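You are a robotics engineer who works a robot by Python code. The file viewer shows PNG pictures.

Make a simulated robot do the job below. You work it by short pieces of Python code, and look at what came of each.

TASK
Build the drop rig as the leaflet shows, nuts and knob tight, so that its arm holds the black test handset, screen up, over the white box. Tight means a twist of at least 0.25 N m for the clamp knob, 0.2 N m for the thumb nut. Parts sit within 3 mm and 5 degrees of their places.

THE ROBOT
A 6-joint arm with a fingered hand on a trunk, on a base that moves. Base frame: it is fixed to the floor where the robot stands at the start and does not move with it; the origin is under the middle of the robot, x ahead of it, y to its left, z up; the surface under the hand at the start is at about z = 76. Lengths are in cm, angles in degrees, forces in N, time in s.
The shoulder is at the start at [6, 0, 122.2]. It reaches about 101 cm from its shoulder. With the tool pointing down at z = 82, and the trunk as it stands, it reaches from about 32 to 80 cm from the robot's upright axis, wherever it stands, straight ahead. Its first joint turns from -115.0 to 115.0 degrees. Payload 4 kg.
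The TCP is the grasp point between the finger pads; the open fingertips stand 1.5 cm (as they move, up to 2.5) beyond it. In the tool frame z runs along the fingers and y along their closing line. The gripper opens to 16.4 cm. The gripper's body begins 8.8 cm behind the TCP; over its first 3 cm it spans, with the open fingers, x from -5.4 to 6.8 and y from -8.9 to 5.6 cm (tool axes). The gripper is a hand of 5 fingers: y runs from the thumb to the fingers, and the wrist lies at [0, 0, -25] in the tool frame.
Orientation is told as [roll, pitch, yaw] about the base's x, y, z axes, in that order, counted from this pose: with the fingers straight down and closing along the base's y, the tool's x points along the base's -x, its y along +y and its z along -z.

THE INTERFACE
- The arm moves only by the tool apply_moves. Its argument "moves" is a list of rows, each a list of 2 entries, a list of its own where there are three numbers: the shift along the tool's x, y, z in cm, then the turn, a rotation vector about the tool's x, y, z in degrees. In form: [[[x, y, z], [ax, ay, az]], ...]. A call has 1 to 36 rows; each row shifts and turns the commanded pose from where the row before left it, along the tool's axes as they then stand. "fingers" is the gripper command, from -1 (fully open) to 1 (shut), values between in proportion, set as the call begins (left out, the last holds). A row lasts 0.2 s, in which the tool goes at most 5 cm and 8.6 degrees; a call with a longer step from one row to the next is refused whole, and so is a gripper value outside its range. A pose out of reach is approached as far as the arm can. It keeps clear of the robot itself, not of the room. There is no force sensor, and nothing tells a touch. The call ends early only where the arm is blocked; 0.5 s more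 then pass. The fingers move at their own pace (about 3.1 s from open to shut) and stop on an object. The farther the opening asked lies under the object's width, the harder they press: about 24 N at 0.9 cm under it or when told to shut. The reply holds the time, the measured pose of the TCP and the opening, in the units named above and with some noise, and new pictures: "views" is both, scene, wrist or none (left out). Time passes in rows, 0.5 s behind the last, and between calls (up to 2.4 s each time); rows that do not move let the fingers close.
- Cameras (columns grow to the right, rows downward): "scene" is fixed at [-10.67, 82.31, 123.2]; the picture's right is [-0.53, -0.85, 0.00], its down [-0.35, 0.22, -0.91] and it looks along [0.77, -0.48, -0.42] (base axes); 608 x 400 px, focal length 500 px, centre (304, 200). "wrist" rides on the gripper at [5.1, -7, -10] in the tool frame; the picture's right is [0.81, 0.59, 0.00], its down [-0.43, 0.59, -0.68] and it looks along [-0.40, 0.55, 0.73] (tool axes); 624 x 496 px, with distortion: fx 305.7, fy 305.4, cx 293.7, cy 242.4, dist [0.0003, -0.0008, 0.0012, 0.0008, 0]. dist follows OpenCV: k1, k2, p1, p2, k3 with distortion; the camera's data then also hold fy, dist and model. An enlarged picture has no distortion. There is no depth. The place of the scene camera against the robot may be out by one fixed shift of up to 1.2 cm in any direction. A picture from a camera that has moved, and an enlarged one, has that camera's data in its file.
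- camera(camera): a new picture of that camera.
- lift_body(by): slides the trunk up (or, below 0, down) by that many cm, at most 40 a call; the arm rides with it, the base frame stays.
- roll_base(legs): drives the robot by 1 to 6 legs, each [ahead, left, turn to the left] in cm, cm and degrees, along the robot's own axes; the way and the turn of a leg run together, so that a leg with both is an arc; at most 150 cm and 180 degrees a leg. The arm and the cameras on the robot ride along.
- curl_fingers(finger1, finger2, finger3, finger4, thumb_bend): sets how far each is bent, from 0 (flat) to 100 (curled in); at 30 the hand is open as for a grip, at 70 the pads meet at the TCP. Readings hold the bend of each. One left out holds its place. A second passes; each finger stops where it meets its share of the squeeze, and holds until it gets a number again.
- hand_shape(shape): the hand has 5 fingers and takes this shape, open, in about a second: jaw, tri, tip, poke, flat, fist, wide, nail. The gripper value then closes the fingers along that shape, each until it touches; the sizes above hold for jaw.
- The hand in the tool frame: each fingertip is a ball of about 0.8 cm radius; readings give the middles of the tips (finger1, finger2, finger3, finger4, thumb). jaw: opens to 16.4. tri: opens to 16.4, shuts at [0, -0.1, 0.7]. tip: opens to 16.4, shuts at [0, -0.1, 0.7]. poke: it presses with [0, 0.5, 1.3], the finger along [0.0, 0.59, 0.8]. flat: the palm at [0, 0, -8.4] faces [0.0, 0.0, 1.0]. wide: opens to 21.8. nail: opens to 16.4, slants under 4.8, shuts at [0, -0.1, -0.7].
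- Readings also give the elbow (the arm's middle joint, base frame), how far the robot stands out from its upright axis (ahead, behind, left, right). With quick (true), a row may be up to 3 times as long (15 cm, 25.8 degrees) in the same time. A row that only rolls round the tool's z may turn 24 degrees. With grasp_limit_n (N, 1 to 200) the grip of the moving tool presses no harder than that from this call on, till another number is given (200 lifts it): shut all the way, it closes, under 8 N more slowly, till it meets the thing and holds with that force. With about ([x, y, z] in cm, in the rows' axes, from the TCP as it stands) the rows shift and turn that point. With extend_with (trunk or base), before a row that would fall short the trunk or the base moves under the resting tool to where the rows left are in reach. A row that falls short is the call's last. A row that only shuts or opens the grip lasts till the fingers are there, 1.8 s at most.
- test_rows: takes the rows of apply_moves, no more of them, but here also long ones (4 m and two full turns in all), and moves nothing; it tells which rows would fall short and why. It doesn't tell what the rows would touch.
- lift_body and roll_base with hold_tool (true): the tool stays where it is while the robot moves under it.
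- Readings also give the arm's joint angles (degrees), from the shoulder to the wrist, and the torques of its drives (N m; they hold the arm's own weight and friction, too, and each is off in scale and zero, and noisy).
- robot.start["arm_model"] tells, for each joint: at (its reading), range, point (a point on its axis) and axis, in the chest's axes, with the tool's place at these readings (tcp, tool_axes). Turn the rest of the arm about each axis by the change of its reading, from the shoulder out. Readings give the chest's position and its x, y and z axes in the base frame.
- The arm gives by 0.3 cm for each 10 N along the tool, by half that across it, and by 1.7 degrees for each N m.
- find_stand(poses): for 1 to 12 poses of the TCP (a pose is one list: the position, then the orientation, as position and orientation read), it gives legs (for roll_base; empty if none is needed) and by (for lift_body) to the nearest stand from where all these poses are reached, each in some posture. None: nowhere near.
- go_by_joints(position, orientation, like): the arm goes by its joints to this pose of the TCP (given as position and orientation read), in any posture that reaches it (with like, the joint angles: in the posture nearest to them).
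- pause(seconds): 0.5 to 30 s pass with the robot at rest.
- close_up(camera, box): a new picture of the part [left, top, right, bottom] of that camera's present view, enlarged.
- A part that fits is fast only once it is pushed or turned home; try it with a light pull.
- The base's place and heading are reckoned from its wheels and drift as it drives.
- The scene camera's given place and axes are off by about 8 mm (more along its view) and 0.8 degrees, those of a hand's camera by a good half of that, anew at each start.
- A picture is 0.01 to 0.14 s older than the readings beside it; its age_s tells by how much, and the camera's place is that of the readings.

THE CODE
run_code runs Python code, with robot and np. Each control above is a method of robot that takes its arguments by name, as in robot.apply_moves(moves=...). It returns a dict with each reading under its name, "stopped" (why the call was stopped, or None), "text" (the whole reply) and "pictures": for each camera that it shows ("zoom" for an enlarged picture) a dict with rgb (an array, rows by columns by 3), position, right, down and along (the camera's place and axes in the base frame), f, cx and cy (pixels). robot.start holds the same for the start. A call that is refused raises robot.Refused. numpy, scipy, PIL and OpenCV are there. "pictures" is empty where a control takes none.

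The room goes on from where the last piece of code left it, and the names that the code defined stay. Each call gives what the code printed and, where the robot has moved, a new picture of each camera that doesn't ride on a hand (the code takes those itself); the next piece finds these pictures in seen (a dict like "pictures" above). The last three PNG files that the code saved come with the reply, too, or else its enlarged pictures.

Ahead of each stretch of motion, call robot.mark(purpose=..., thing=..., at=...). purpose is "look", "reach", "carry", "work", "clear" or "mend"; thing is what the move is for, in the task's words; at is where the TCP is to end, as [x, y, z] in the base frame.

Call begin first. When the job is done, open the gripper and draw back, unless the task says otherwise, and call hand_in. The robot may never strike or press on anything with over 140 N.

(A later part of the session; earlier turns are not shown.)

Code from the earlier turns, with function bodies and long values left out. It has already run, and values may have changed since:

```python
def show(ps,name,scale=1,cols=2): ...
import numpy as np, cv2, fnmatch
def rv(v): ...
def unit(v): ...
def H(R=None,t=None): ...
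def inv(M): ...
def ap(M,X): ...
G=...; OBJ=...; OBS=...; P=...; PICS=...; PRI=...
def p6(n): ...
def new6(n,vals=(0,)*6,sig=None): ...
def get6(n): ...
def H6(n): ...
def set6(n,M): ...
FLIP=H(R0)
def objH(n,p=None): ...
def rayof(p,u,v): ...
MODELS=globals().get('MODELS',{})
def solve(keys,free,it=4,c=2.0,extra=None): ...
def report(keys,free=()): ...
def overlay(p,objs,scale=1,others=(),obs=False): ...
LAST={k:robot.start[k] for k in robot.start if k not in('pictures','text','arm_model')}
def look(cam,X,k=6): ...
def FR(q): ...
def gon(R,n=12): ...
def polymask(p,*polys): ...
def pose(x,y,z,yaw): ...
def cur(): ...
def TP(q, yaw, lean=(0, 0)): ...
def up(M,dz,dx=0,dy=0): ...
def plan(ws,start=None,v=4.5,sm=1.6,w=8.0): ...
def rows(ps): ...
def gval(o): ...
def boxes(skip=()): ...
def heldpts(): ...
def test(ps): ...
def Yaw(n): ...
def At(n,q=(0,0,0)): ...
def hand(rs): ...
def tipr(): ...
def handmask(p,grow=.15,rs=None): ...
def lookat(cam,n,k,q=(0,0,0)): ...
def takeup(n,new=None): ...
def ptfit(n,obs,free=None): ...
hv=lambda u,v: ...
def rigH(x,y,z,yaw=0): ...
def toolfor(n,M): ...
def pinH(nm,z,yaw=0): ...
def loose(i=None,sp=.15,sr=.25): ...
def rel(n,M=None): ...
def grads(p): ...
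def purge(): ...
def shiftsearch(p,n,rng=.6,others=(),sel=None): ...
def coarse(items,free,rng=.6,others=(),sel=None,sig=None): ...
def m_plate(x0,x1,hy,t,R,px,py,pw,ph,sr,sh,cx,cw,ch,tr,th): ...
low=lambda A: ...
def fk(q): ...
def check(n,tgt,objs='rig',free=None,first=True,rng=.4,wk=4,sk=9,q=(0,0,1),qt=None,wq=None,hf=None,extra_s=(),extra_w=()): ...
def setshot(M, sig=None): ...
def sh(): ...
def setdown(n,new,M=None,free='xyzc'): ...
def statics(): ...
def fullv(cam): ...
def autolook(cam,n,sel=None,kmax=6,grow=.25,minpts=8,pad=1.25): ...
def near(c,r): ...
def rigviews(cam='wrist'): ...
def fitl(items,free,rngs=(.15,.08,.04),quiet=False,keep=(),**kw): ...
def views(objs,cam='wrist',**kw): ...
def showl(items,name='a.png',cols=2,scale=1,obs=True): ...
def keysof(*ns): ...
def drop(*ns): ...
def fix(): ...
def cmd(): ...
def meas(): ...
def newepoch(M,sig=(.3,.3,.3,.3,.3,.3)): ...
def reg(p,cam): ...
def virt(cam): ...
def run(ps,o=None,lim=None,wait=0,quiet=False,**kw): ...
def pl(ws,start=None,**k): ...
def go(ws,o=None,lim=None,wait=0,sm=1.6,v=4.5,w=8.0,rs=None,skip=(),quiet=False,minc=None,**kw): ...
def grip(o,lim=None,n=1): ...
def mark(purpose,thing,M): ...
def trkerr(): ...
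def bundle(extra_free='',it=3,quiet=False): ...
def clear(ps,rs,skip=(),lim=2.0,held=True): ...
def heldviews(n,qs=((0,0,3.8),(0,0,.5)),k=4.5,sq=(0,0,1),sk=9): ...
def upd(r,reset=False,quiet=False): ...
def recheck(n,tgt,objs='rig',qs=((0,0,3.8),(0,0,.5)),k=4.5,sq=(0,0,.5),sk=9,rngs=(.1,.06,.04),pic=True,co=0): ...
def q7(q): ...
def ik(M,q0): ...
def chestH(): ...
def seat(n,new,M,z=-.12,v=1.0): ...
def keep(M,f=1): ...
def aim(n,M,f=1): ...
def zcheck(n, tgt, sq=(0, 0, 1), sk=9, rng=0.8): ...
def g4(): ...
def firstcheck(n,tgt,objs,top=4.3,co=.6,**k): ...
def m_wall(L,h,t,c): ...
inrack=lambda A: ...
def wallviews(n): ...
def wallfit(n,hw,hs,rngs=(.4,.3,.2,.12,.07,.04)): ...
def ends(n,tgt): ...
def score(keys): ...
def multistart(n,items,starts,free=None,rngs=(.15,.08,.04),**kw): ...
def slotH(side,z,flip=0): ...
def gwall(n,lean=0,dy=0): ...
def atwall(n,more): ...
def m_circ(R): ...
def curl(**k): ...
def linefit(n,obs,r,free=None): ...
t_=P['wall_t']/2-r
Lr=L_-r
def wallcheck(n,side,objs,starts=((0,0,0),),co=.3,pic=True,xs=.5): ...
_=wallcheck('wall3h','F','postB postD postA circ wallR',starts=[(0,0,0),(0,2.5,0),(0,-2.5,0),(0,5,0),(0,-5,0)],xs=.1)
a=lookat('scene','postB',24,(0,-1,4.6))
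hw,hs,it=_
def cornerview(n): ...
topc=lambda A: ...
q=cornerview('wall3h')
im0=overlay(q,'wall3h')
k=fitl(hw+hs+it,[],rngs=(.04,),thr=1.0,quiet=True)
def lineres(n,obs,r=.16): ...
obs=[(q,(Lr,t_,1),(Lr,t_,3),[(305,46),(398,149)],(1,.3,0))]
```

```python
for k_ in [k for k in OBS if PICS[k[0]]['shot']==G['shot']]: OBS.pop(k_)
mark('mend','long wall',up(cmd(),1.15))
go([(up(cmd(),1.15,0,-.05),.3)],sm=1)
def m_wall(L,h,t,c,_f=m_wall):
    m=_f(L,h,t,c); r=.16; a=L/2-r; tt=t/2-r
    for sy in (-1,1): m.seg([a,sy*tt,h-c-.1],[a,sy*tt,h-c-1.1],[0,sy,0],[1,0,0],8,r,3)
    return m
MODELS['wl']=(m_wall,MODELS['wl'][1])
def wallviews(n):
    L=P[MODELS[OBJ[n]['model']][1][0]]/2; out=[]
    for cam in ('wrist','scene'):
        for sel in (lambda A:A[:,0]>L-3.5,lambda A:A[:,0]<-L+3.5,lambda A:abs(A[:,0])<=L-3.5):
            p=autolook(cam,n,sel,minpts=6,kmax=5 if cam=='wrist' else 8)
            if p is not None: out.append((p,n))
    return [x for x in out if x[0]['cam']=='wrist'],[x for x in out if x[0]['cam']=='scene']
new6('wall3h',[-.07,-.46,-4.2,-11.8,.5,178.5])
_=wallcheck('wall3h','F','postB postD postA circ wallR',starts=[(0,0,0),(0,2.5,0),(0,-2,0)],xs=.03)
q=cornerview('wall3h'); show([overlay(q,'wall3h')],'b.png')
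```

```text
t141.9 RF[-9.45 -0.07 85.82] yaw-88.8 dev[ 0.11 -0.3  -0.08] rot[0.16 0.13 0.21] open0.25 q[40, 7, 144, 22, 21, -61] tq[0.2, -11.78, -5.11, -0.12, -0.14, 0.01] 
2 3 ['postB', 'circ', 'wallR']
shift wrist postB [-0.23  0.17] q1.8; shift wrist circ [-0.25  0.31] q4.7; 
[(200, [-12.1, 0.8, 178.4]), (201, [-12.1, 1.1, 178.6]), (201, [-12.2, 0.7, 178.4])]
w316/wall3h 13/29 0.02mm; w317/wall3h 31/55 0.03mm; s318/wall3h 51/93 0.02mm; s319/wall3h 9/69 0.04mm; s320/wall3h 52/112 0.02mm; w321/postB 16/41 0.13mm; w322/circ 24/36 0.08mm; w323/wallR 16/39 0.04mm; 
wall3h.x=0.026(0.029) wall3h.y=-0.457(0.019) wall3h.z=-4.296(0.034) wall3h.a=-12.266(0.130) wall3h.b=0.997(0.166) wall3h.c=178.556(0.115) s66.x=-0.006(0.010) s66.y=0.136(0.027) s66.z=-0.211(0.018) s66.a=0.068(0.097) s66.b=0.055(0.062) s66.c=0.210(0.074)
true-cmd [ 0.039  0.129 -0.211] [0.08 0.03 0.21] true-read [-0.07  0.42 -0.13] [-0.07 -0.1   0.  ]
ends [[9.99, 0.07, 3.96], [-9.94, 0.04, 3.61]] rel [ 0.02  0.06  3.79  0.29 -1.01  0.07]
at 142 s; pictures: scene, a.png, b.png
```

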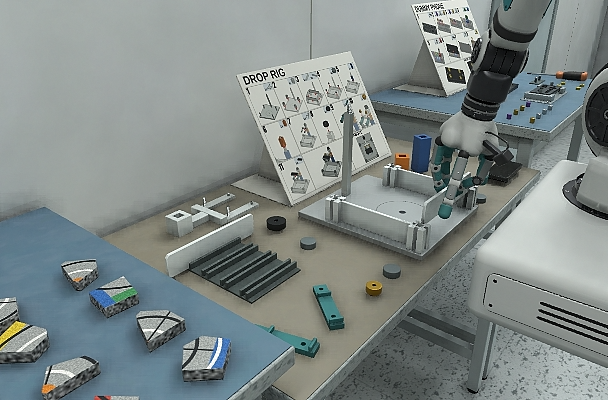

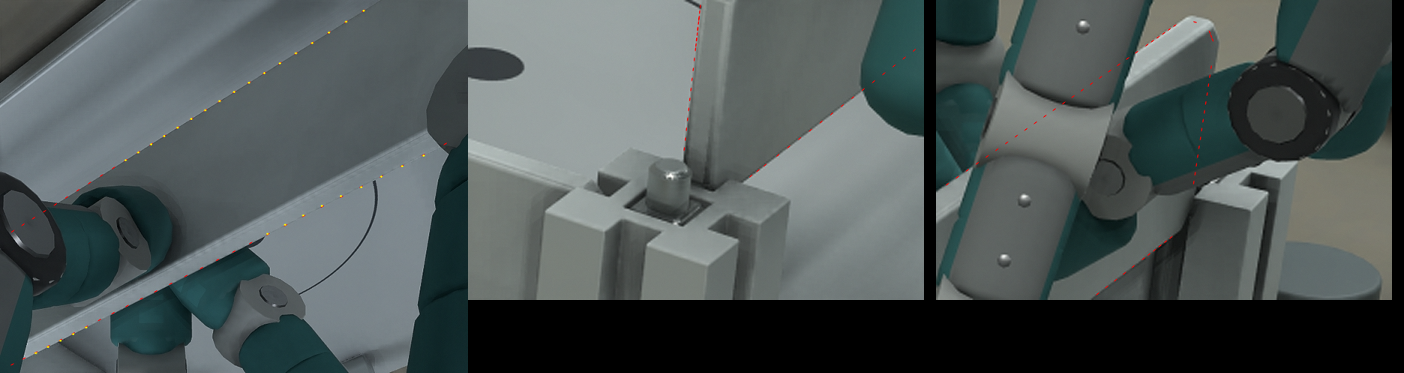

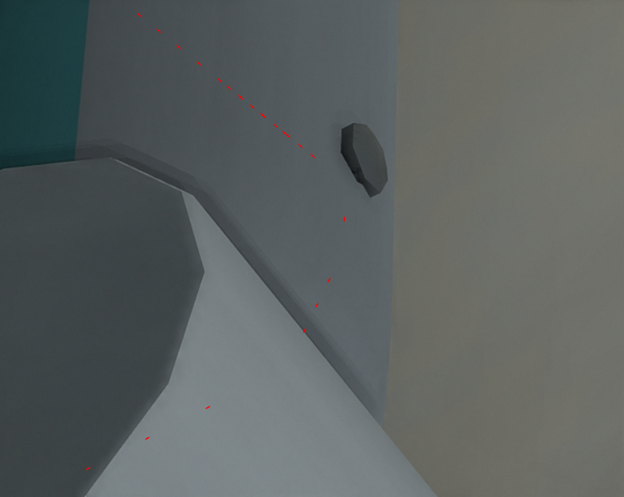

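```python
A0=objH('wall3h',virt('scene'))
def wmove(dx,dz,db):
    S=slotH('F',0); c=A0[:3,3]; R=rv(S[:3,1]*db); X=H(R,c-R@c+S[:3,0]*dx+[0,0,dz]); return X@cmd()
g1=wmove(-.2,-.05,1.2); g2=wmove(-.14,-.75,1.4)
go([(g1,.1),(g2,.2)],sm=1,w=.8)
P['wall3h.x']=-.08
_=wallcheck('wall3h','F','postB postD postA circ wallR',starts=[(0,0,0),(0,2.5,0),(0,-2,0),(0,4.5,0)],xs=.03)
```

```text
t143.4 RF[-9.45 -0.1  85.07] yaw-88.8 dev[ 0.14 -0.27 -0.05] rot[ 0.46 -0.09  0.21] open0.20 q[40, 8, 144, 22, 19, -61] tq[0.58, -11.07, -3.82, 0.0, 0.43, -0.09] 
2 3 ['postB', 'circ', 'wallR']
shift wrist postB [-0.26 -0.13] q1.4; shift wrist circ [-0.26 -0.06] q4.7; 
[(175, [-12.1, 0.3, 178.7]), (170, [-12.1, 1.0, 179.2]), (176, [-12.1, -0.0, 178.4]), (126, [-14.1, 4.1, 181.0])]
w327/wall3h 14/24 0.09mm; w328/wall3h 28/54 0.07mm; s329/wall3h 41/80 0.06mm; s330/wall3h 13/76 0.08mm; s331/wall3h 41/97 0.05mm; w332/postB 8/33 0.11mm; w333/circ 27/38 0.04mm; w334/wallR 16/39 0.02mm; 
wall3h.x=-0.294(0.030) wall3h.y=-0.565(0.017) wall3h.z=-4.059(0.031) wall3h.a=-11.678(0.157) wall3h.b=0.037(0.137) wall3h.c=178.376(0.081) s67.x=-0.007(0.012) s67.y=0.172(0.029) s67.z=-0.021(0.018) s67.a=0.187(0.104) s67.b=0.042(0.065) s67.c=0.429(0.082)
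true-cmd [ 0.05   0.165 -0.021] [ 0.19 -0.02  0.43] true-read [-0.09  0.43  0.03] [-0.27  0.07  0.22]
ends [[10.22, 0.2, 3.22], [-9.71, 0.2, 3.64]] rel [ 0.25  0.2   3.43 -0.38  1.22  0.01]
at 143 s; pictures: scene, a.png
```

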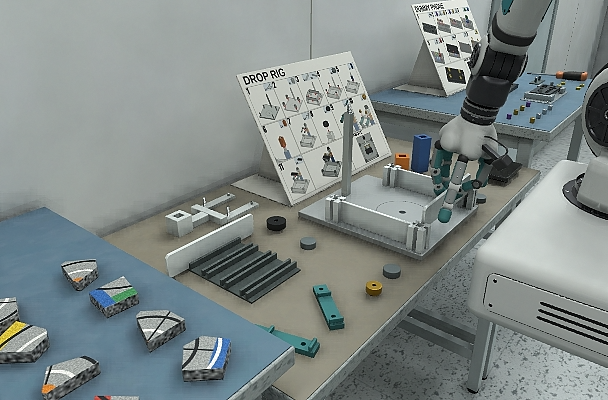

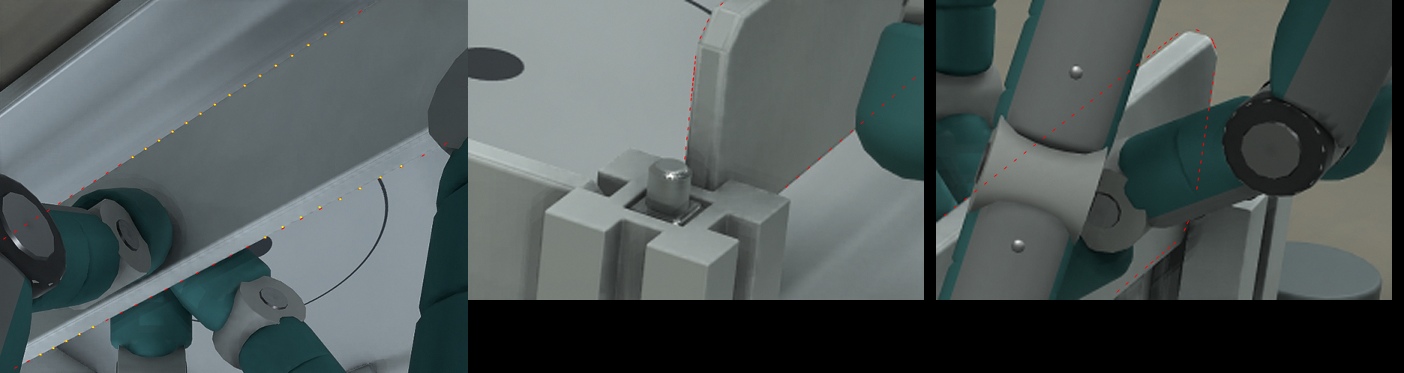

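```python
mark('carry','long wall',up(cmd(),-3.3))
A0=objH('wall3h',virt('scene'))
g1=up(wmove(0,-1.0,-1.0),0,.1); g2=up(g1,-1.8); g3=up(g1,-2.45)
go([(g1,.4),(g2,.7),(g3,.4)],sm=1)
OBJ['wall3h']['ghost']=True; OBJ['wallF']=dict(model='wl',parent='rig',free=''); new6('wallF'); set6('wallF',inv(objH('rig'))@slotH('F',0))
s=lookat('scene','wallF',7,(0,0,2)); show([overlay(s,'wallF',1.3,statics(),True)],'b.png')
```

```text
t145.3 RF[-9.35 -0.17 81.62] yaw-88.8 dev[ 0.2  -0.2   0.02] rot[ 0.06 -0.18  0.21] open0.25 q[40, 15, 143, 33, 14, -72] tq[0.74, -10.73, -2.74, -0.07, -0.4, -0.06]
at 145 s; pictures: scene, b.png
```

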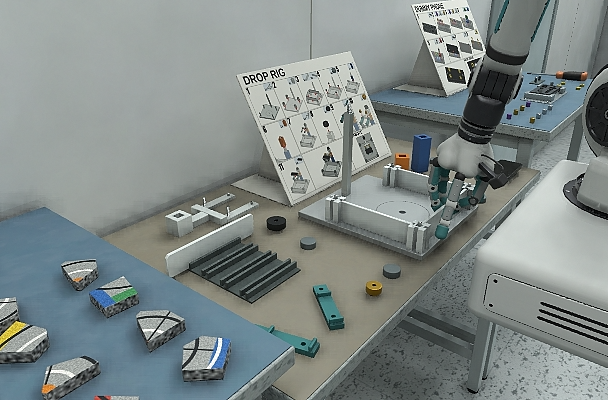

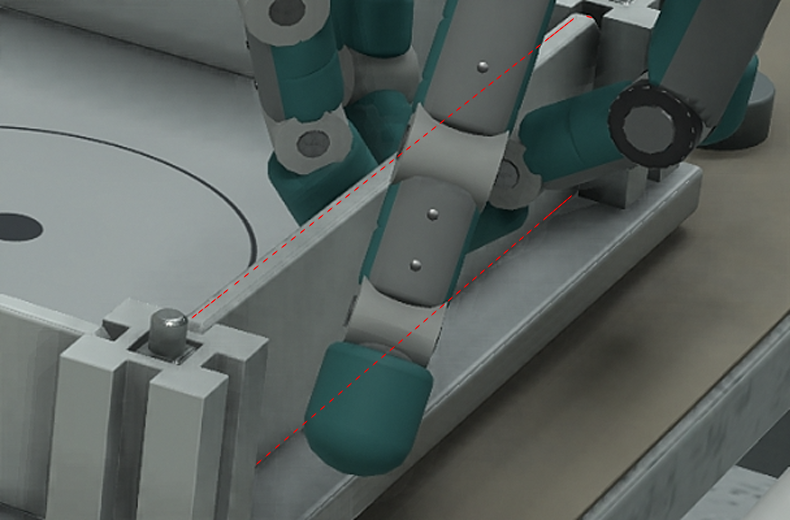

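```python
mark('clear','long wall',up(cmd(),5)); grip(2.9,n=1)
def gw4(lean=10): return TP([At('wall4')[0],At('wall4')[1],At('wall4')[2]+P['wall_h']-1.15],Yaw('wall4')-180,(0,-lean))@H(None,[0,-.35,-1.0])
g=gw4(); clear(pl([g],start=up(g,4)),4.85)
mark('reach','second long wall',g)
go([(up(cmd(),5.5),3),TP([-2,18,89],-90,(0,-10)),up(g,9,-1)],o=3.1,rs=[11,2.3,2.3,10,2.4],minc=.1)
r=robot.hand_shape(shape='jaw'); upd(r)
go([(up(g,4),.8)],o=8.1,sm=1.2)
it=views('wallF','scene'); fitl(it,'wallF:zb',rngs=(.15,.08,.04)); drop('wallF'); P['wallF.z']=0;P['wallF.b']=0
print(LAST['fingertips'])
atwall('wall4','knob cap1')
```

```text
t147.0 RF[-9.35 -0.17 81.62] yaw-88.8 dev[ 0.3  -0.38 -0.22] rot[ 0.16 -0.08  0.21] open3.02 q[40, 16, 143, 33, 14, -73] tq[0.69, -13.09, -3.39, -0.1, -0.16, -0.04] 
rows 3 clear {'rack': (0.61, 3.0, 34), 'wall4': (0.58, 3.0, 27)}
rows 14 clear {'rig': (1.85, 0.0, 27), 'postB': (1.66, 0.0, 6), 'postC': (0.79, 0.0, 27), 'wallF': (0.18, 0.0, 13)}
t150.9 RF[17.58 33.74 89.46] yaw-90.0 dev[ 0.07 -0.21 -0.11] rot[-0.2  -0.    0.01] open3.16 q[-14, 30, 102, -4, 39, 18] tq[0.7, -20.83, -6.48, -0.1, -0.24, -0.08] 
t151.8 RF[17.58 33.74 89.46] yaw-90.0 dev[ 0.06 -0.2  -0.13] rot[-0.2  -0.    0.01] open15.88 q[-14, 30, 102, -4, 39, 18] tq[0.52, -20.86, -6.76, -0.16, -0.38, -0.07] 
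t153.9 RF[18.58 33.74 84.46] yaw-90.0 dev[ 0.19 -0.19 -0.26] rot[-0.2  -0.    0.01] open7.89 q[-14, 36, 100, -5, 34, 18] tq[0.69, -22.4, -6.12, -0.16, -0.42, -0.04] 
s338/wallF 86/89 0.10mm; 
wallF.z=0.001(0.012) wallF.b=-0.725(0.171)
[[4.3, -1.43, 0.59], [2.59, 3.63, 0.6], [-2.61, 3.68, 0.57], [-4.33, -1.43, 0.59], [0.0, -4.92, 0.59]]
['wall4', 'cap1']
shift wrist cap1 [0.37 0.14] q2.5; 
w340/cap1 25/27 0.12mm; 
s72.x=-0.137(0.065) s72.y=-0.092(0.118) s72.z=-0.046(0.111) s72.a=-0.058(0.187) s72.b=0.074(0.189) s72.c=-0.038(0.193)
w339/wall4 64/83 0.09mm; 
s72.x=-0.152(0.022) s72.y=-0.194(0.035) s72.z=-0.150(0.024) s72.a=-0.022(0.148) s72.b=-0.025(0.140) s72.c=0.094(0.063)
true-cmd [-0.208 -0.134 -0.149] [-0.03 -0.02  0.09] true-read [-0.4   0.06  0.11] [ 0.18 -0.02  0.08]
at 154 s; pictures: scene, a.png
```

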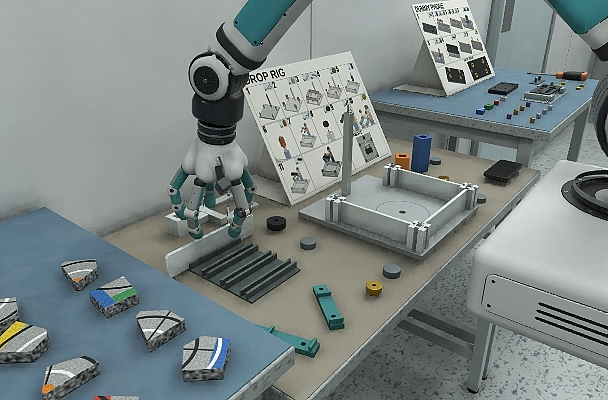

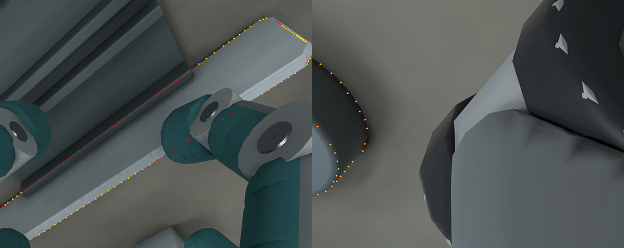

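```python
for k_ in [k for k in OBS if PICS[k[0]]['shot']==G['shot']]: OBS.pop(k_)
a=lookat('scene','postB',14,(0,-2,3)); b=lookat('scene','postC',14,(0,2,3)); show([overlay(a,'wallF postB wallL',1,statics()),overlay(b,'wallF postC wallR',1,statics())],'b.png')
g=keep(gw4(),.7)
go([(g,1.5)],sm=1.2); grip(0,lim=24,n=2); print(LAST['bend'],LAST['fingertips'])
takeup('wall4'); print(get6('wall4h'))
w=reg(robot.camera(camera='wrist')['pictures']['wrist'],'wrist'); s=lookat('scene','wall4h',4.5,(0,0,3))
show([overlay(w,'wall4h'),overlay(s,'wall4h')],'a.png')
```

```text
t155.1 RF[18.73 33.83 80.61] yaw-90.1 dev[ 0.08 -0.21  0.11] rot[-0.22 -0.01  0.08] open8.06 q[-14, 40, 100, -5, 31, 19] tq[0.86, -22.81, -6.25, -0.09, -0.39, -0.09] 
t158.8 RF[18.73 33.83 80.61] yaw-90.1 dev[-0.01 -0.22 -0.05] rot[-0.22  0.29 -0.02] open0.00 q[-14, 40, 99, -5, 31, 19] tq[1.1, -23.01, -7.71, -0.42, -1.86, 0.02] 
[65.0, 64.0, 64.0, 66.0, 70.0] [[0.94, -0.28, 1.12], [1.01, 1.67, 0.77], [-1.05, 1.72, 0.65], [-0.89, -0.32, 1.13], [0.05, -1.01, 0.9]]
[ -0.038  -0.148  -4.162 -10.005   0.004 179.973]
at 159 s; pictures: scene, b.png, a.png
```

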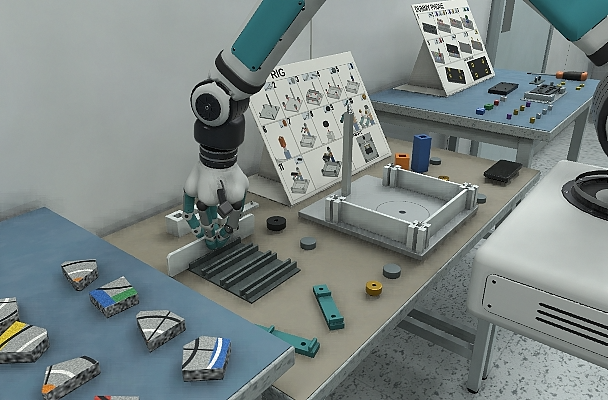

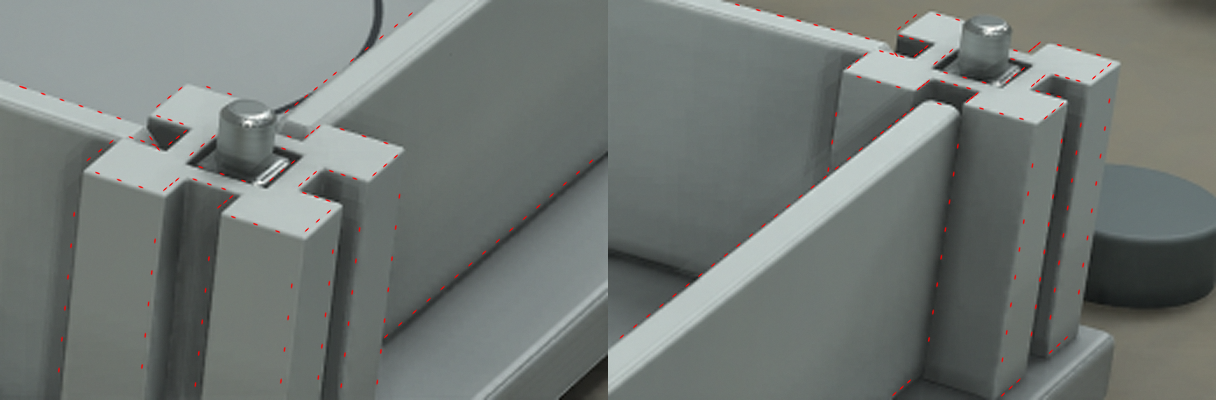

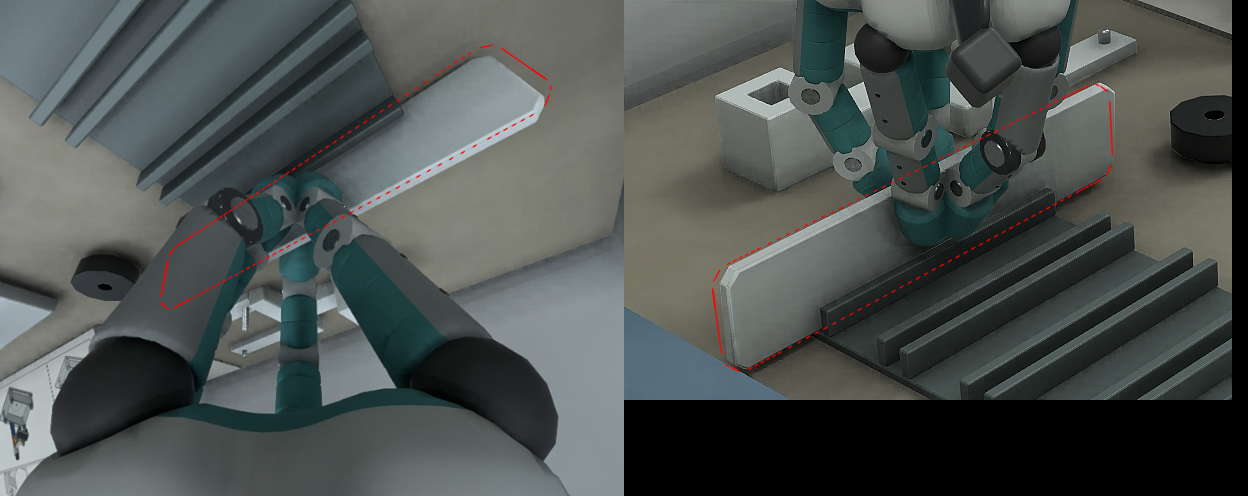

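```python
P['wall4h.y']=.35
g=toolfor('wall4h',slotH('K',5.6))
mark('carry','second long wall',g)
go([(up(cmd(),.6,-.3),.5),(up(cmd(),2.5,-.3),2),(up(cmd(),8.6,-.3),3.5),up(g,1.5,-3,12),(up(g,.8,-2.2),2.0)],rs=[1.3,2,2,1.3,1.1],minc=-.3,skip=('rack',))
print(LAST['bend'])
def wallcheck(n,side,objs,starts=((0,0,0),),co=.3,pic=True,xs=.5):
    drop(n); hw,hs=wallviews(n); it=views(objs); print(len(hw),len(hs),[n_ for p,n_ in it])
    coarse([x for x in it if not x[1].startswith('wall')],sh()+':xyz',co,others=statics()); k=fitl(it,sh(),quiet=True)
    v0=get6(n); s0=get6(sh()); res=[]
    for da,db,dc in starts:
        new6(n,v0+[-.05*db,.055*da,0,da,db,dc],sig=(xs,.5,.5,6,6,3))
        for k,x in zip(p6(sh()),s0): P[k]=float(x)
        fitl(hw+hs,n,rngs=(.25,.15),thr=1.0,quiet=True)
        keys=fitl(hw+hs+it,n+' '+sh(),rngs=(.1,.06,.04),thr=1.0,quiet=True); res.append((score(keys),get6(n),get6(sh())))
    print([(int(s),v[3:].round(1).tolist()) for s,v,_ in res]); sc_,v,s_=max(res,key=lambda x:x[0])
    for k,x in zip(p6(n)+p6(sh()),np.r_[v,s_]): P[k]=float(x)
    fitl(hw+hs+it,n+' '+sh(),rngs=(.04,.03),thr=1.0); trkerr(); ends(n,slotH(side,0))
    showl((hw[:2]+hs[:2]+it)[:6],cols=3,scale=.65)
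    for k in [k for k in OBS if PICS[k[0]]['shot']==G['shot']]: OBS.pop(k)
    purge(); return hw,hs,it
P['wall4h.y']=.6;P['wall4h.a']=-4
_=wallcheck('wall4h','K','postA postD rig circ wallL wallR knob cap1',starts=[(a_,0,0) for a_ in (0,-4,4,8,12)],co=.6)
```

```text
rows 18 clear {'held:table': (0.81, 0.0, 24)}
t163.7 RF[ 5.67 -0.03 87.97] yaw-90.1 dev[ 0.23 -0.54  0.  ] rot[-0.1   0.2   0.05] open0.09 q[27, 20, 120, 8, 31, -33] tq[0.28, -17.79, -6.06, -0.08, -0.47, 0.02] 
[66.0, 68.0, 68.0, 70.0, 70.0]
2 2 ['postA', 'dot', 'circ', 'wallL', 'wallR', 'knob']
shift wrist postA [0.   0.04] q1.9; shift wrist dot [0.02 0.  ] q4.6; shift wrist circ [0.1  0.05] q4.7; shift wrist knob [0.31 0.07] q2.7; 
[(378, [3.5, 1.2, 181.4]), (306, [-0.3, 2.5, 181.7]), (382, [3.5, 1.0, 181.3]), (386, [3.6, 0.4, 180.7]), (392, [3.5, 0.2, 180.7])]
w345/wall4h 22/48 0.06mm; w346/wall4h 12/56 0.07mm; s347/wall4h 74/100 0.05mm; s348/wall4h 74/133 0.06mm; w349/postA 41/89 0.15mm; w350/dot 32/32 0.05mm; w351/circ 68/68 0.06mm; w352/wallL 9/12 0.17mm; w353/wallR 51/65 0.02mm; w354/knob 49/50 0.05mm; 
wall4h.x=0.146(0.010) wall4h.y=1.085(0.038) wall4h.z=-4.270(0.047) wall4h.a=3.593(0.113) wall4h.b=0.118(0.281) wall4h.c=180.567(0.230) s75.x=0.032(0.007) s75.y=-0.069(0.005) s75.z=-0.189(0.004) s75.a=-0.084(0.019) s75.b=0.188(0.041) s75.c=-0.016(0.013)
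true-cmd [ 0.007 -0.076 -0.189] [-0.02  0.21 -0.02] true-read [-0.22  0.46 -0.19] [ 0.08  0.   -0.07]
ends [[9.7, 1.57, 6.22], [-10.23, 1.36, 6.23]] rel [ -0.26   1.46   6.23 -13.39  -0.1    0.59]
at 164 s; pictures: scene, a.png
```

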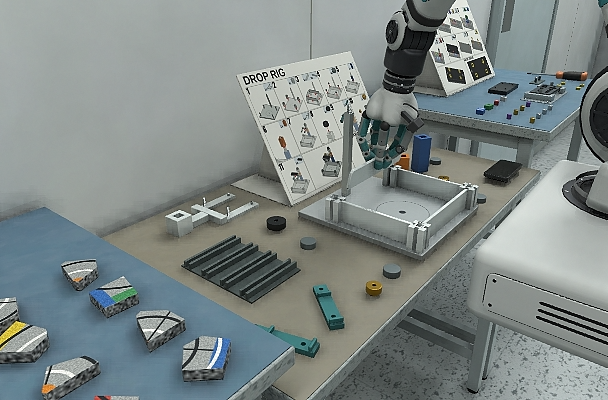

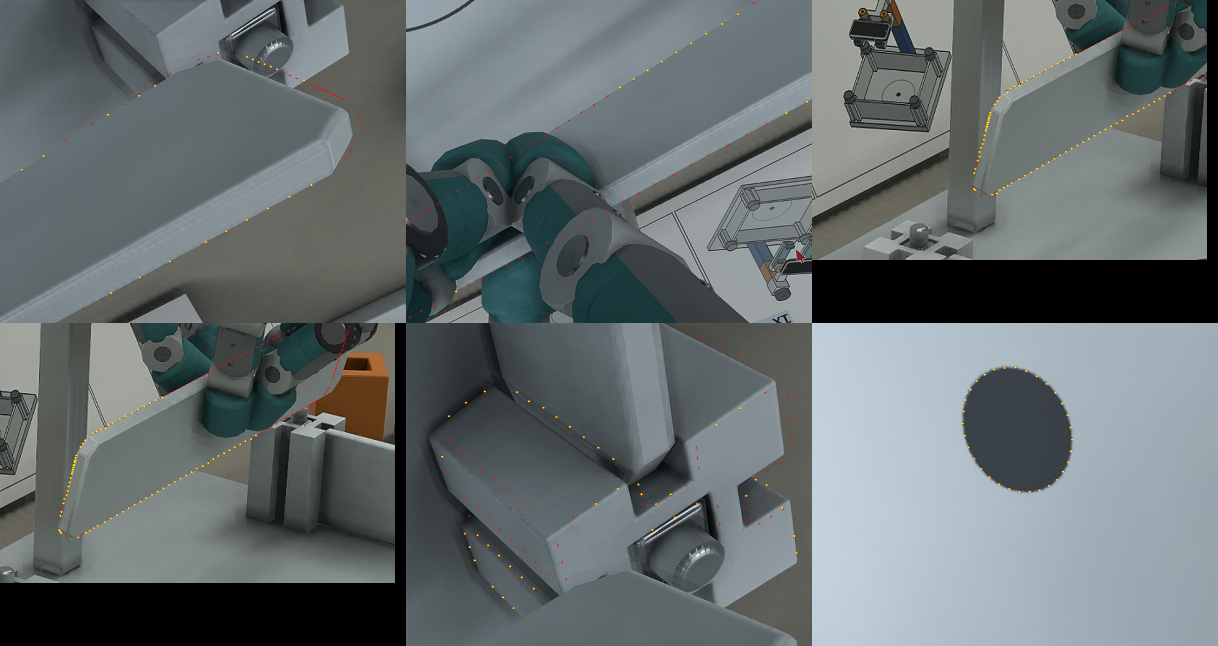

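```python
hw,hs,it=_
def postfree():
    for n,nm in (('postA','A'),('postB','B'),('postC','C'),('postD','D')):
        X=inv(objH('rig'))@pinH(nm,0); v=get6(n)
        for k,m_,sg in zip('xyabc',(X[0,3],X[1,3],0,0,0),(.04,.04,.6,.6,2.5)): PRI[n+'.'+k]=(m_,sg)
drop('postA','postB','postC','postD'); postfree()
for n in ('postA','postB','postC','postD'): OBJ[n]['nob']=True
ps_=[]
for n in ('postA','postB','postC','postD'):
    p_=lookat('scene',n,11,(0,0,2.2)); ps_.append((p_,n))
kk=fitl([x for x in it if x[1] in('dot','circ','knob')],sh(),rngs=(.06,.04),quiet=True)
fitl(ps_+[x for x in it if x[1]=='postA'],'postA:xyabc postB:xyabc postC:xyabc postD:xyabc',rngs=(.15,.1,.06,.04))
new6('wall4h',[.33,1.1,-4.3,3.5,0,180.4],sig=(.5,.5,.5,6,6,3))
fitl(hw+hs,'wall4h',rngs=(.12,.08,.04),thr=1.0); ends('wall4h',slotH('K',0))
showl(hw[:1]+[x for x in it if x[1]=='postA']+ps_[3:],cols=3,scale=.7)
```

```text
s355/postA 100/101 0.08mm; s356/postB 133/137 0.05mm; s357/postC 103/106 0.05mm; s358/postD 68/81 0.05mm; w349/postA 86/89 0.06mm; 
postA.x=8.948(0.007) postA.y=10.898(0.005) postA.a=-0.036(0.079) postA.b=-0.283(0.092) postA.c=2.781(0.110) postB.x=-8.956(0.009) postB.y=10.961(0.016) postB.a=-0.222(0.186) postB.b=-0.201(0.123) postB.c=2.348(0.176) postC.x=-8.942(0.009) postC.y=-10.886(0.019) postC.a=-0.211(0.206) postC.b=-0.207(0.133) postC.c=-2.210(0.196) postD.x=8.916(0.019) postD.y=-10.926(0.026) postD.a=-0.015(0.250) postD.b=-0.094(0.203) postD.c=1.653(0.436)
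w345/wall4h 44/48 0.02mm; w346/wall4h 11/54 0.09mm; s347/wall4h 76/97 0.10mm; s348/wall4h 76/129 0.08mm; 
wall4h.x=0.307(0.008) wall4h.y=0.954(0.023) wall4h.z=-4.123(0.027) wall4h.a=3.714(0.092) wall4h.b=-1.173(0.173) wall4h.c=179.434(0.134)
ends [[9.57, 1.56, 6.17], [-10.36, 1.73, 6.58]] rel [ -0.39   1.64   6.37 -13.65   1.28  -0.36]
at 164 s; pictures: a.png
```

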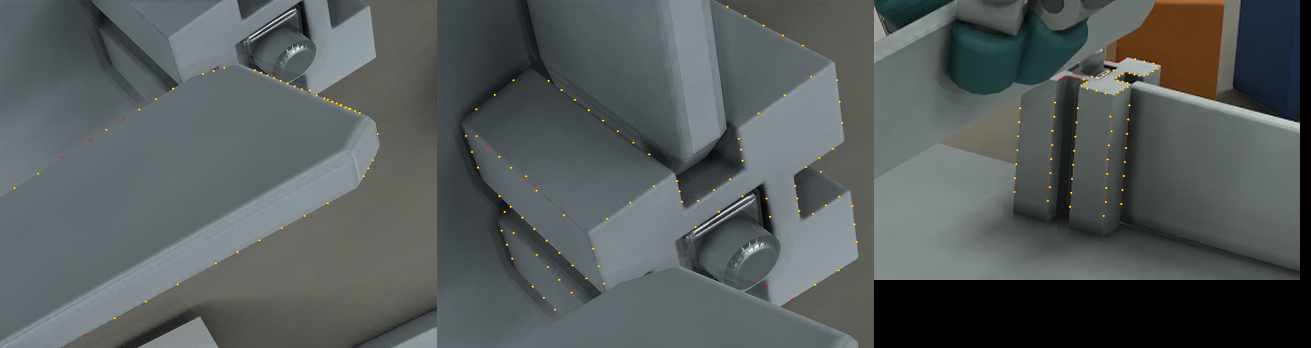

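```python
b=lookat('scene','wall4h',16,(-9.5,0,1.5)); q=lookat('wrist','wall4h',4,(-6,0,3))
show([overlay(b,'wall4h postD'),overlay(q,'wall4h')],'a.png',1.1)
```

```text
at 164 s; pictures: a.png
```

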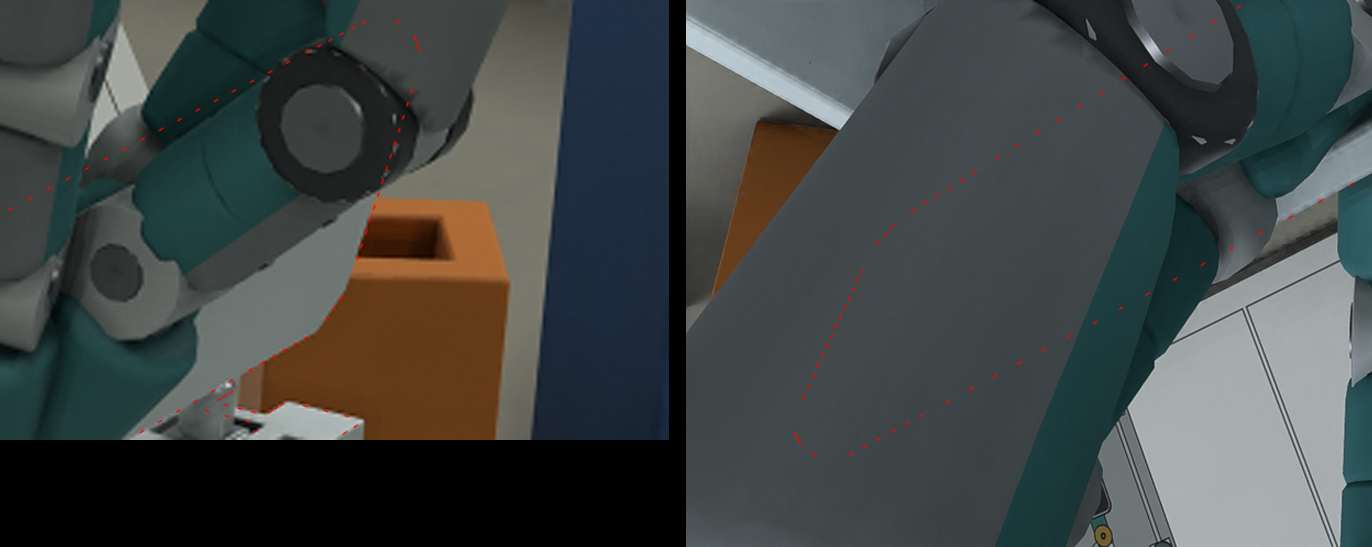

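```python
b['mask']=np.zeros(b['rgb'].shape[:2],bool); farc=lambda A:(A[:,0]<-8.3)&(A[:,2]<1.9)
k=fitl(hw+hs,[],rngs=(.04,),thr=1.0,quiet=True); fitl([(b,'wall4h')],'wall4h '+sh(),sel=farc,rngs=(.08,.04),keep=k+kk); ends('wall4h',slotH('K',0)); drop('wall4h')
for k_ in [k for k in OBS if PICS[k[0]]['shot']==G['shot']]: OBS.pop(k_)
def kent(z,tilt,dy=0): return slotH('K',z)@H(rv([-tilt,0,0]),[0,dy,0])
RJ=[1.8,2.2,2.2,1.8,1.1]
go([(aim('wall4h',kent(5.3,7.7,-.03),.8),.6),(aim('wall4h',kent(4.7,7.7,-.03),.8),.25)],sm=1,w=2.5,rs=RJ)
def kcheck(starts=((0,0,0),),co=.3):
    n='wall4h'; drop(n); hw,hs=wallviews(n); it=views('circ dot knob cap1 rig'); ip=views('postA')
    b=lookat('scene',n,14,(-9.5,0,2)); b['mask']=handmask(b,-.05); hs=hs+[(b,n)]
    coarse(it,sh()+':xyz',co,others=statics()); k=fitl(it+ip,sh(),quiet=True)
    v0=get6(n); s0=get6(sh()); res=[]
    for da,db,dc in starts:
        new6(n,v0+[-.05*db,.055*da,0,da,db,dc],sig=(.5,.5,.5,6,6,3))
        for k,x in zip(p6(sh()),s0): P[k]=float(x)
        fitl(hw+hs,n,rngs=(.2,.12),thr=1.0,quiet=True)
        keys=fitl(hw+hs+it+ip,n+' '+sh(),rngs=(.08,.04),thr=1.0,quiet=True); res.append((score(keys),get6(n),get6(sh())))
    print([(int(s),v[3:].round(1).tolist()) for s,v,_ in res]); sc_,v,s_=max(res,key=lambda x:x[0])
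    for k,x in zip(p6(n)+p6(sh()),np.r_[v,s_]): P[k]=float(x)
    fitl(hw+hs+it+ip,n+' '+sh(),rngs=(.04,.03),thr=1.0); trkerr(); ends(n,slotH('K',0))
    show([overlay(hw[0][0],'wall4h postA',1,statics()),overlay(hs[0][0],'wall4h postA',1,statics()),overlay(b,'wall4h postD',1,statics())],'a.png',.75,3)
    for k in [k for k in OBS if PICS[k[0]]['shot']==G['shot']]: OBS.pop(k)
    purge(); return hw,hs,it
_=kcheck([(0,0,0),(2,0,0),(-2,0,0)])
```

```text
s359/wall4h 12/13 0.02mm; 
wall4h.x=0.304(0.005) wall4h.y=0.967(0.006) wall4h.z=-4.135(0.011) wall4h.a=3.722(0.089) wall4h.b=-1.130(0.083) wall4h.c=179.496(0.032) s75.x=0.003(0.012) s75.y=-0.054(0.009) s75.z=-0.174(0.010) s75.a=-0.154(0.039) s75.b=0.051(0.057) s75.c=-0.016(0.015)
ends [[9.57, 1.55, 6.16], [-10.36, 1.7, 6.55]] rel [ -0.4    1.63   6.36 -13.63   1.2   -0.29]
rows 8 clear {'rig': (0.96, 8.0, 41), 'held:rig': (0.8, 8.0, 36), 'held:postD': (0.58, 8.0, 24), 'held:postA': (0.9, 8.0, 26), 'held:wallR': (1.55, 8.0, 76), 'held:wallL': (1.59, 8.0, 26)}
t165.6 RF[ 7.73  0.25 86.46] yaw-89.7 dev[ 0.02 -0.32 -0.11] rot[ 0.04 -0.04  0.03] open0.09 q[25, 26, 112, 5, 38, -28] tq[0.59, -19.07, -6.31, -0.06, -0.29, -0.07] 
shift wrist circ [-0.05  0.31] q4.6; shift wrist dot [-0.02  0.31] q1.9; shift wrist knob [-0.31 -0.22] q1.0; shift wrist rig [-0.24  0.24] q1.0; shift wrist rig [-0.06  0.11] q2.7; shift wrist dot [-0.02  0.31] q1.9; 
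[(415, [3.7, -1.0, 179.6]), (415, [3.7, -1.0, 179.6]), (415, [3.7, -1.0, 179.6])]
w361/wall4h 45/50 0.04mm; w362/wall4h 8/49 0.02mm; s363/wall4h 80/97 0.09mm; s364/wall4h 90/130 0.07mm; s372/wall4h 18/55 0.07mm; w365/circ 67/67 0.07mm; w366/dot 32/32 0.07mm; w367/knob 28/31 0.17mm; w368/rig 16/17 0.06mm; w369/rig 16/70 0.19mm; w370/dot 32/32 0.07mm; w371/postA 84/97 0.08mm; 
wall4h.x=0.302(0.004) wall4h.y=0.982(0.008) wall4h.z=-4.156(0.009) wall4h.a=3.770(0.096) wall4h.b=-1.009(0.066) wall4h.c=179.527(0.046) s76.x=-0.247(0.006) s76.y=0.081(0.004) s76.z=-0.068(0.005) s76.a=-0.071(0.023) s76.b=-0.085(0.043) s76.c=-0.101(0.016)
true-cmd [-0.206  0.158 -0.068] [-0.1  -0.06 -0.1 ] true-read [-0.23  0.47  0.05] [-0.14 -0.02 -0.13]
ends [[10.16, 0.13, 4.81], [-9.77, 0.15, 4.77]] rel [ 0.2   0.14  4.79 -7.88 -0.12 -0.05]
at 166 s; pictures: scene, a.png
```

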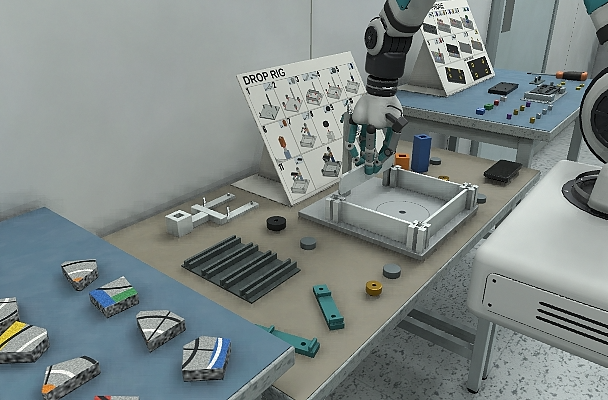

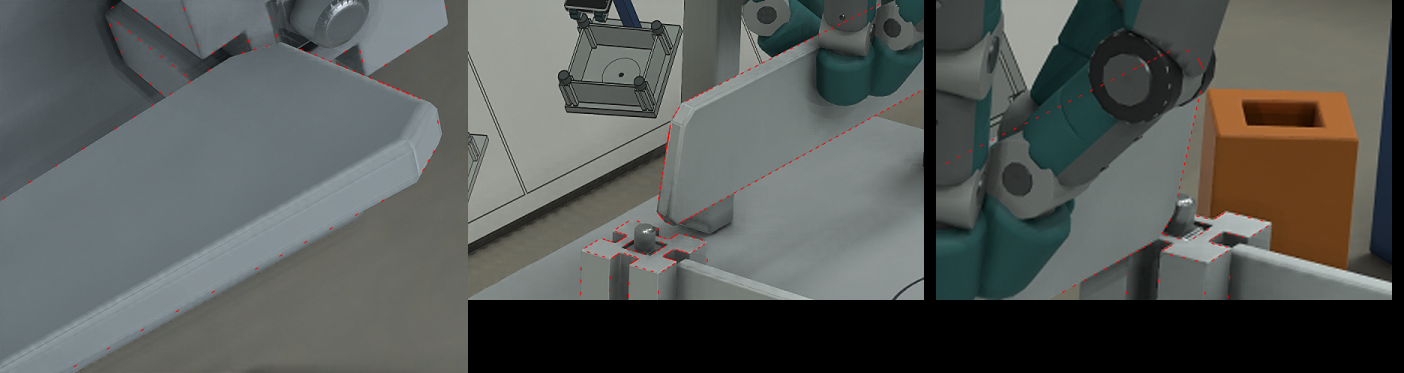

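```python
go([(aim('wall4h',kent(4.6,7.7,-.03),.7),.12),(aim('wall4h',kent(4.1,7.7,-.03),.7),.2)],sm=1,w=2.5)
_=kcheck([(0,0,0),(0,1.5,0),(0,-1.5,0)])
```

```text
t167.1 RF[ 7.85  0.11 85.78] yaw-89.7 dev[ 0.01 -0.27 -0.21] rot[ 0.19 -0.21  0.01] open0.09 q[25, 28, 112, 5, 38, -28] tq[0.77, -19.29, -6.32, -0.07, -0.2, -0.07] 
shift wrist circ [-0.03 -0.08] q4.7; shift wrist dot [-0.01 -0.09] q4.1; shift wrist knob [ 0.08 -0.09] q2.8; shift wrist rig [ 0.16 -0.08] q3.0; shift wrist rig [ 0.15 -0.05] q2.4; shift wrist dot [-0.01 -0.09] q4.1; 
[(451, [3.9, -1.2, 179.6]), (451, [3.9, -1.2, 179.6]), (451, [3.9, -1.2, 179.6])]
w373/wall4h 45/47 0.02mm; w374/wall4h 8/49 0.04mm; s375/wall4h 74/92 0.05mm; s376/wall4h 79/120 0.06mm; s384/wall4h 13/52 0.08mm; w377/circ 65/65 0.05mm; w378/dot 32/32 0.06mm; w379/knob 25/26 0.05mm; w380/rig 18/19 0.11mm; w381/rig 18/77 0.14mm; w382/dot 32/32 0.06mm; w383/postA 91/98 0.11mm; 
wall4h.x=0.304(0.004) wall4h.y=0.984(0.011) wall4h.z=-4.148(0.012) wall4h.a=3.870(0.093) wall4h.b=-1.206(0.078) wall4h.c=179.597(0.068) s77.x=-0.186(0.005) s77.y=-0.002(0.003) s77.z=-0.159(0.005) s77.a=0.229(0.019) s77.b=-0.099(0.037) s77.c=-0.040(0.012)
true-cmd [-0.177  0.06  -0.158] [ 0.18 -0.17 -0.04] true-read [-0.19  0.33  0.05] [-0.01  0.04 -0.05]
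ends [[9.93, 0.01, 4.03], [-10.0, -0.02, 4.01]] rel [-0.03 -0.01  4.02 -7.93 -0.06  0.07]
at 167 s; pictures: scene, a.png
```

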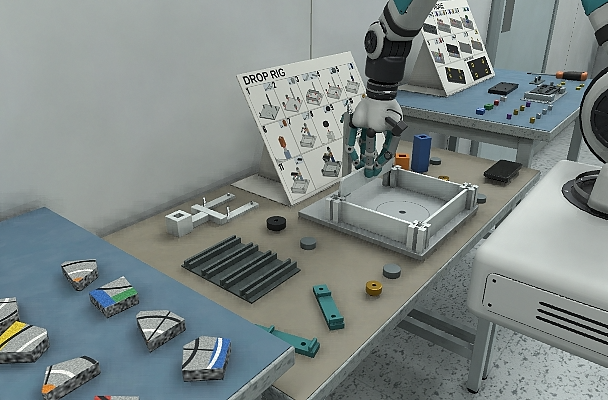

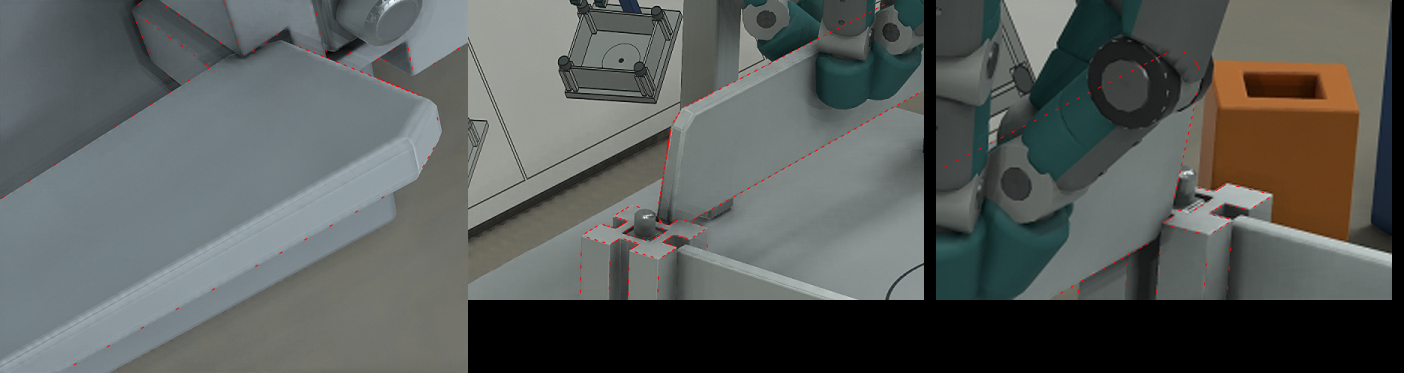

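```python
def kpose(z,lat,lean):
    # hand pose: grip point (3.1 above the foot) at this sideways place, hand leaning so
    S=slotH('K',z); return keep(S@H(None,[0,lat,3.1])@H(rv([-(lean+3.85),0,0]))@H(None,[0,0,-3.1])@inv(FLIP@H6('wall4h')))
vk=get6('wall4h'); gk=[kpose(3.3,.33,4.1),kpose(2.2,.13,4.4),kpose(1.0,.05,5),kpose(-.12,.03,5.2)]
clear(pl(gk),RJ,held=False)
go([(gk[0],.3),(gk[1],.4)],sm=1)
_=kcheck([(0,0,0),(-4,0,0),(-6,0,0),(-4,2.5,0),(-4,-2.5,0)])
```

```text
rows 3 clear {'rig': (0.49, 2.0, 41)}
t168.8 RF[ 8.14  0.14 83.98] yaw-89.8 dev[ 0.01 -0.22 -0.  ] rot[-0.06  0.21  0.19] open0.10 q[25, 30, 111, 4, 36, -28] tq[-0.42, -17.91, -5.76, 0.03, -0.77, 0.01] 
shift wrist circ [ 0.11 -0.16] q4.6; shift wrist dot [ 0.12 -0.03] q4.8; shift wrist rig [-0.23  0.01] q3.1; shift wrist rig [-0.08 -0.05] q2.7; shift wrist dot [ 0.12 -0.03] q4.8; 
[(409, [0.7, 0.2, 179.8]), (409, [0.7, 0.2, 179.8]), (368, [-0.4, -1.5, 178.3]), (409, [0.7, 0.2, 179.8]), (300, [1.8, -0.6, 181.4])]
w385/wall4h 39/42 0.04mm; w386/wall4h 9/49 0.02mm; s387/wall4h 58/83 0.06mm; s388/wall4h 60/102 0.07mm; s395/wall4h 16/49 0.05mm; w389/circ 65/65 0.04mm; w390/dot 32/32 0.07mm; w391/rig 13/18 0.14mm; w392/rig 22/89 0.12mm; w393/dot 32/32 0.07mm; w394/postA 85/93 0.09mm; 
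wall4h.x=0.232(0.005) wall4h.y=0.842(0.010) wall4h.z=-4.145(0.013) wall4h.a=0.713(0.105) wall4h.b=0.160(0.086) wall4h.c=179.793(0.065) s78.x=-0.191(0.006) s78.y=0.029(0.005) s78.z=0.065(0.006) s78.a=-0.158(0.039) s78.b=0.147(0.055) s78.c=-0.014(0.023)
true-cmd [-0.17   0.09   0.065] [-0.1   0.19 -0.01] true-read [-0.18  0.31  0.07] [-0.04 -0.02 -0.2 ]
ends [[10.05, -0.09, 2.62], [-9.88, -0.22, 2.26]] rel [ 0.08 -0.15  2.44 -4.72 -1.06  0.32]
at 169 s; pictures: scene, a.png
```

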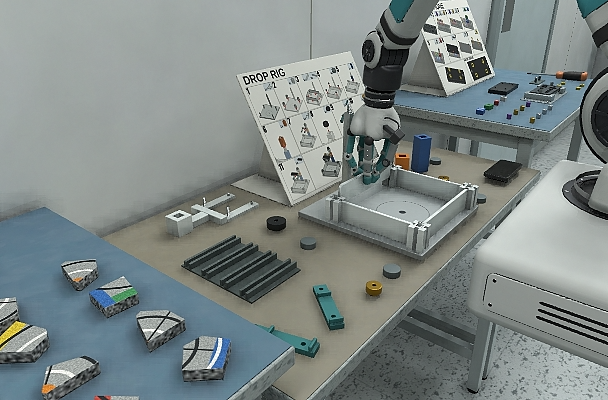

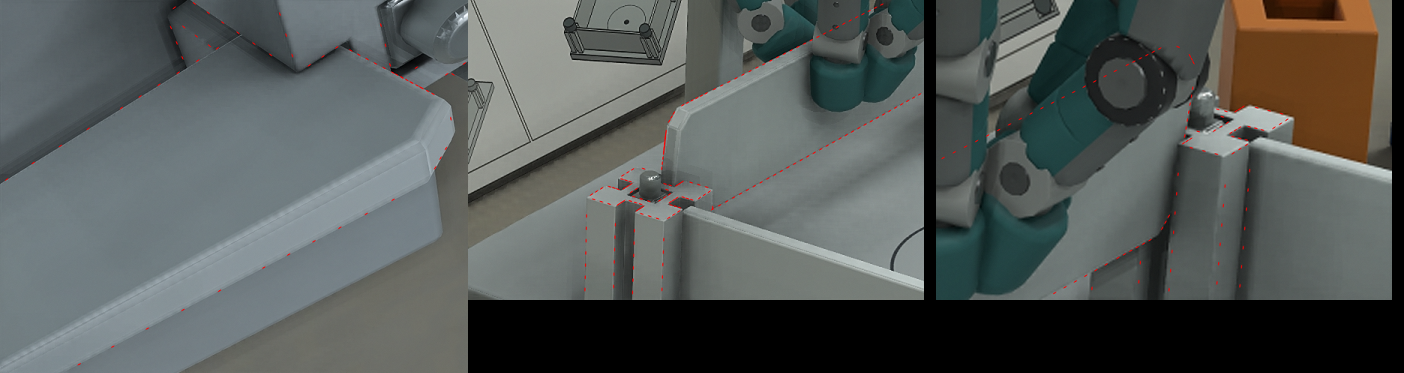

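```python
go([(up(gk[2],0,0,-.05),.35),(up(gk[3],0,0,-.05),.4)],sm=1,o=0,lim=8)
OBJ['wall4h']['ghost']=True; OBJ['wallK']=dict(model='wl',parent='rig',free=''); new6('wallK'); set6('wallK',inv(objH('rig'))@slotH('K',0))
s=lookat('scene','wallK',6,(0,0,2)); s2=look('scene',FR([13,0,91]),8); show([overlay(s,'wallK',1,statics(),True),s2],'b.png')
```

```text
t170.9 RF[ 8.22  0.09 81.65] yaw-89.8 dev[-0.08 -0.2   0.12] rot[-0.25  0.11  0.37] open0.04 q[25, 32, 112, 5, 32, -29] tq[0.83, -20.01, -5.51, -0.06, -0.59, 0.02]
at 171 s; pictures: scene, b.png
```

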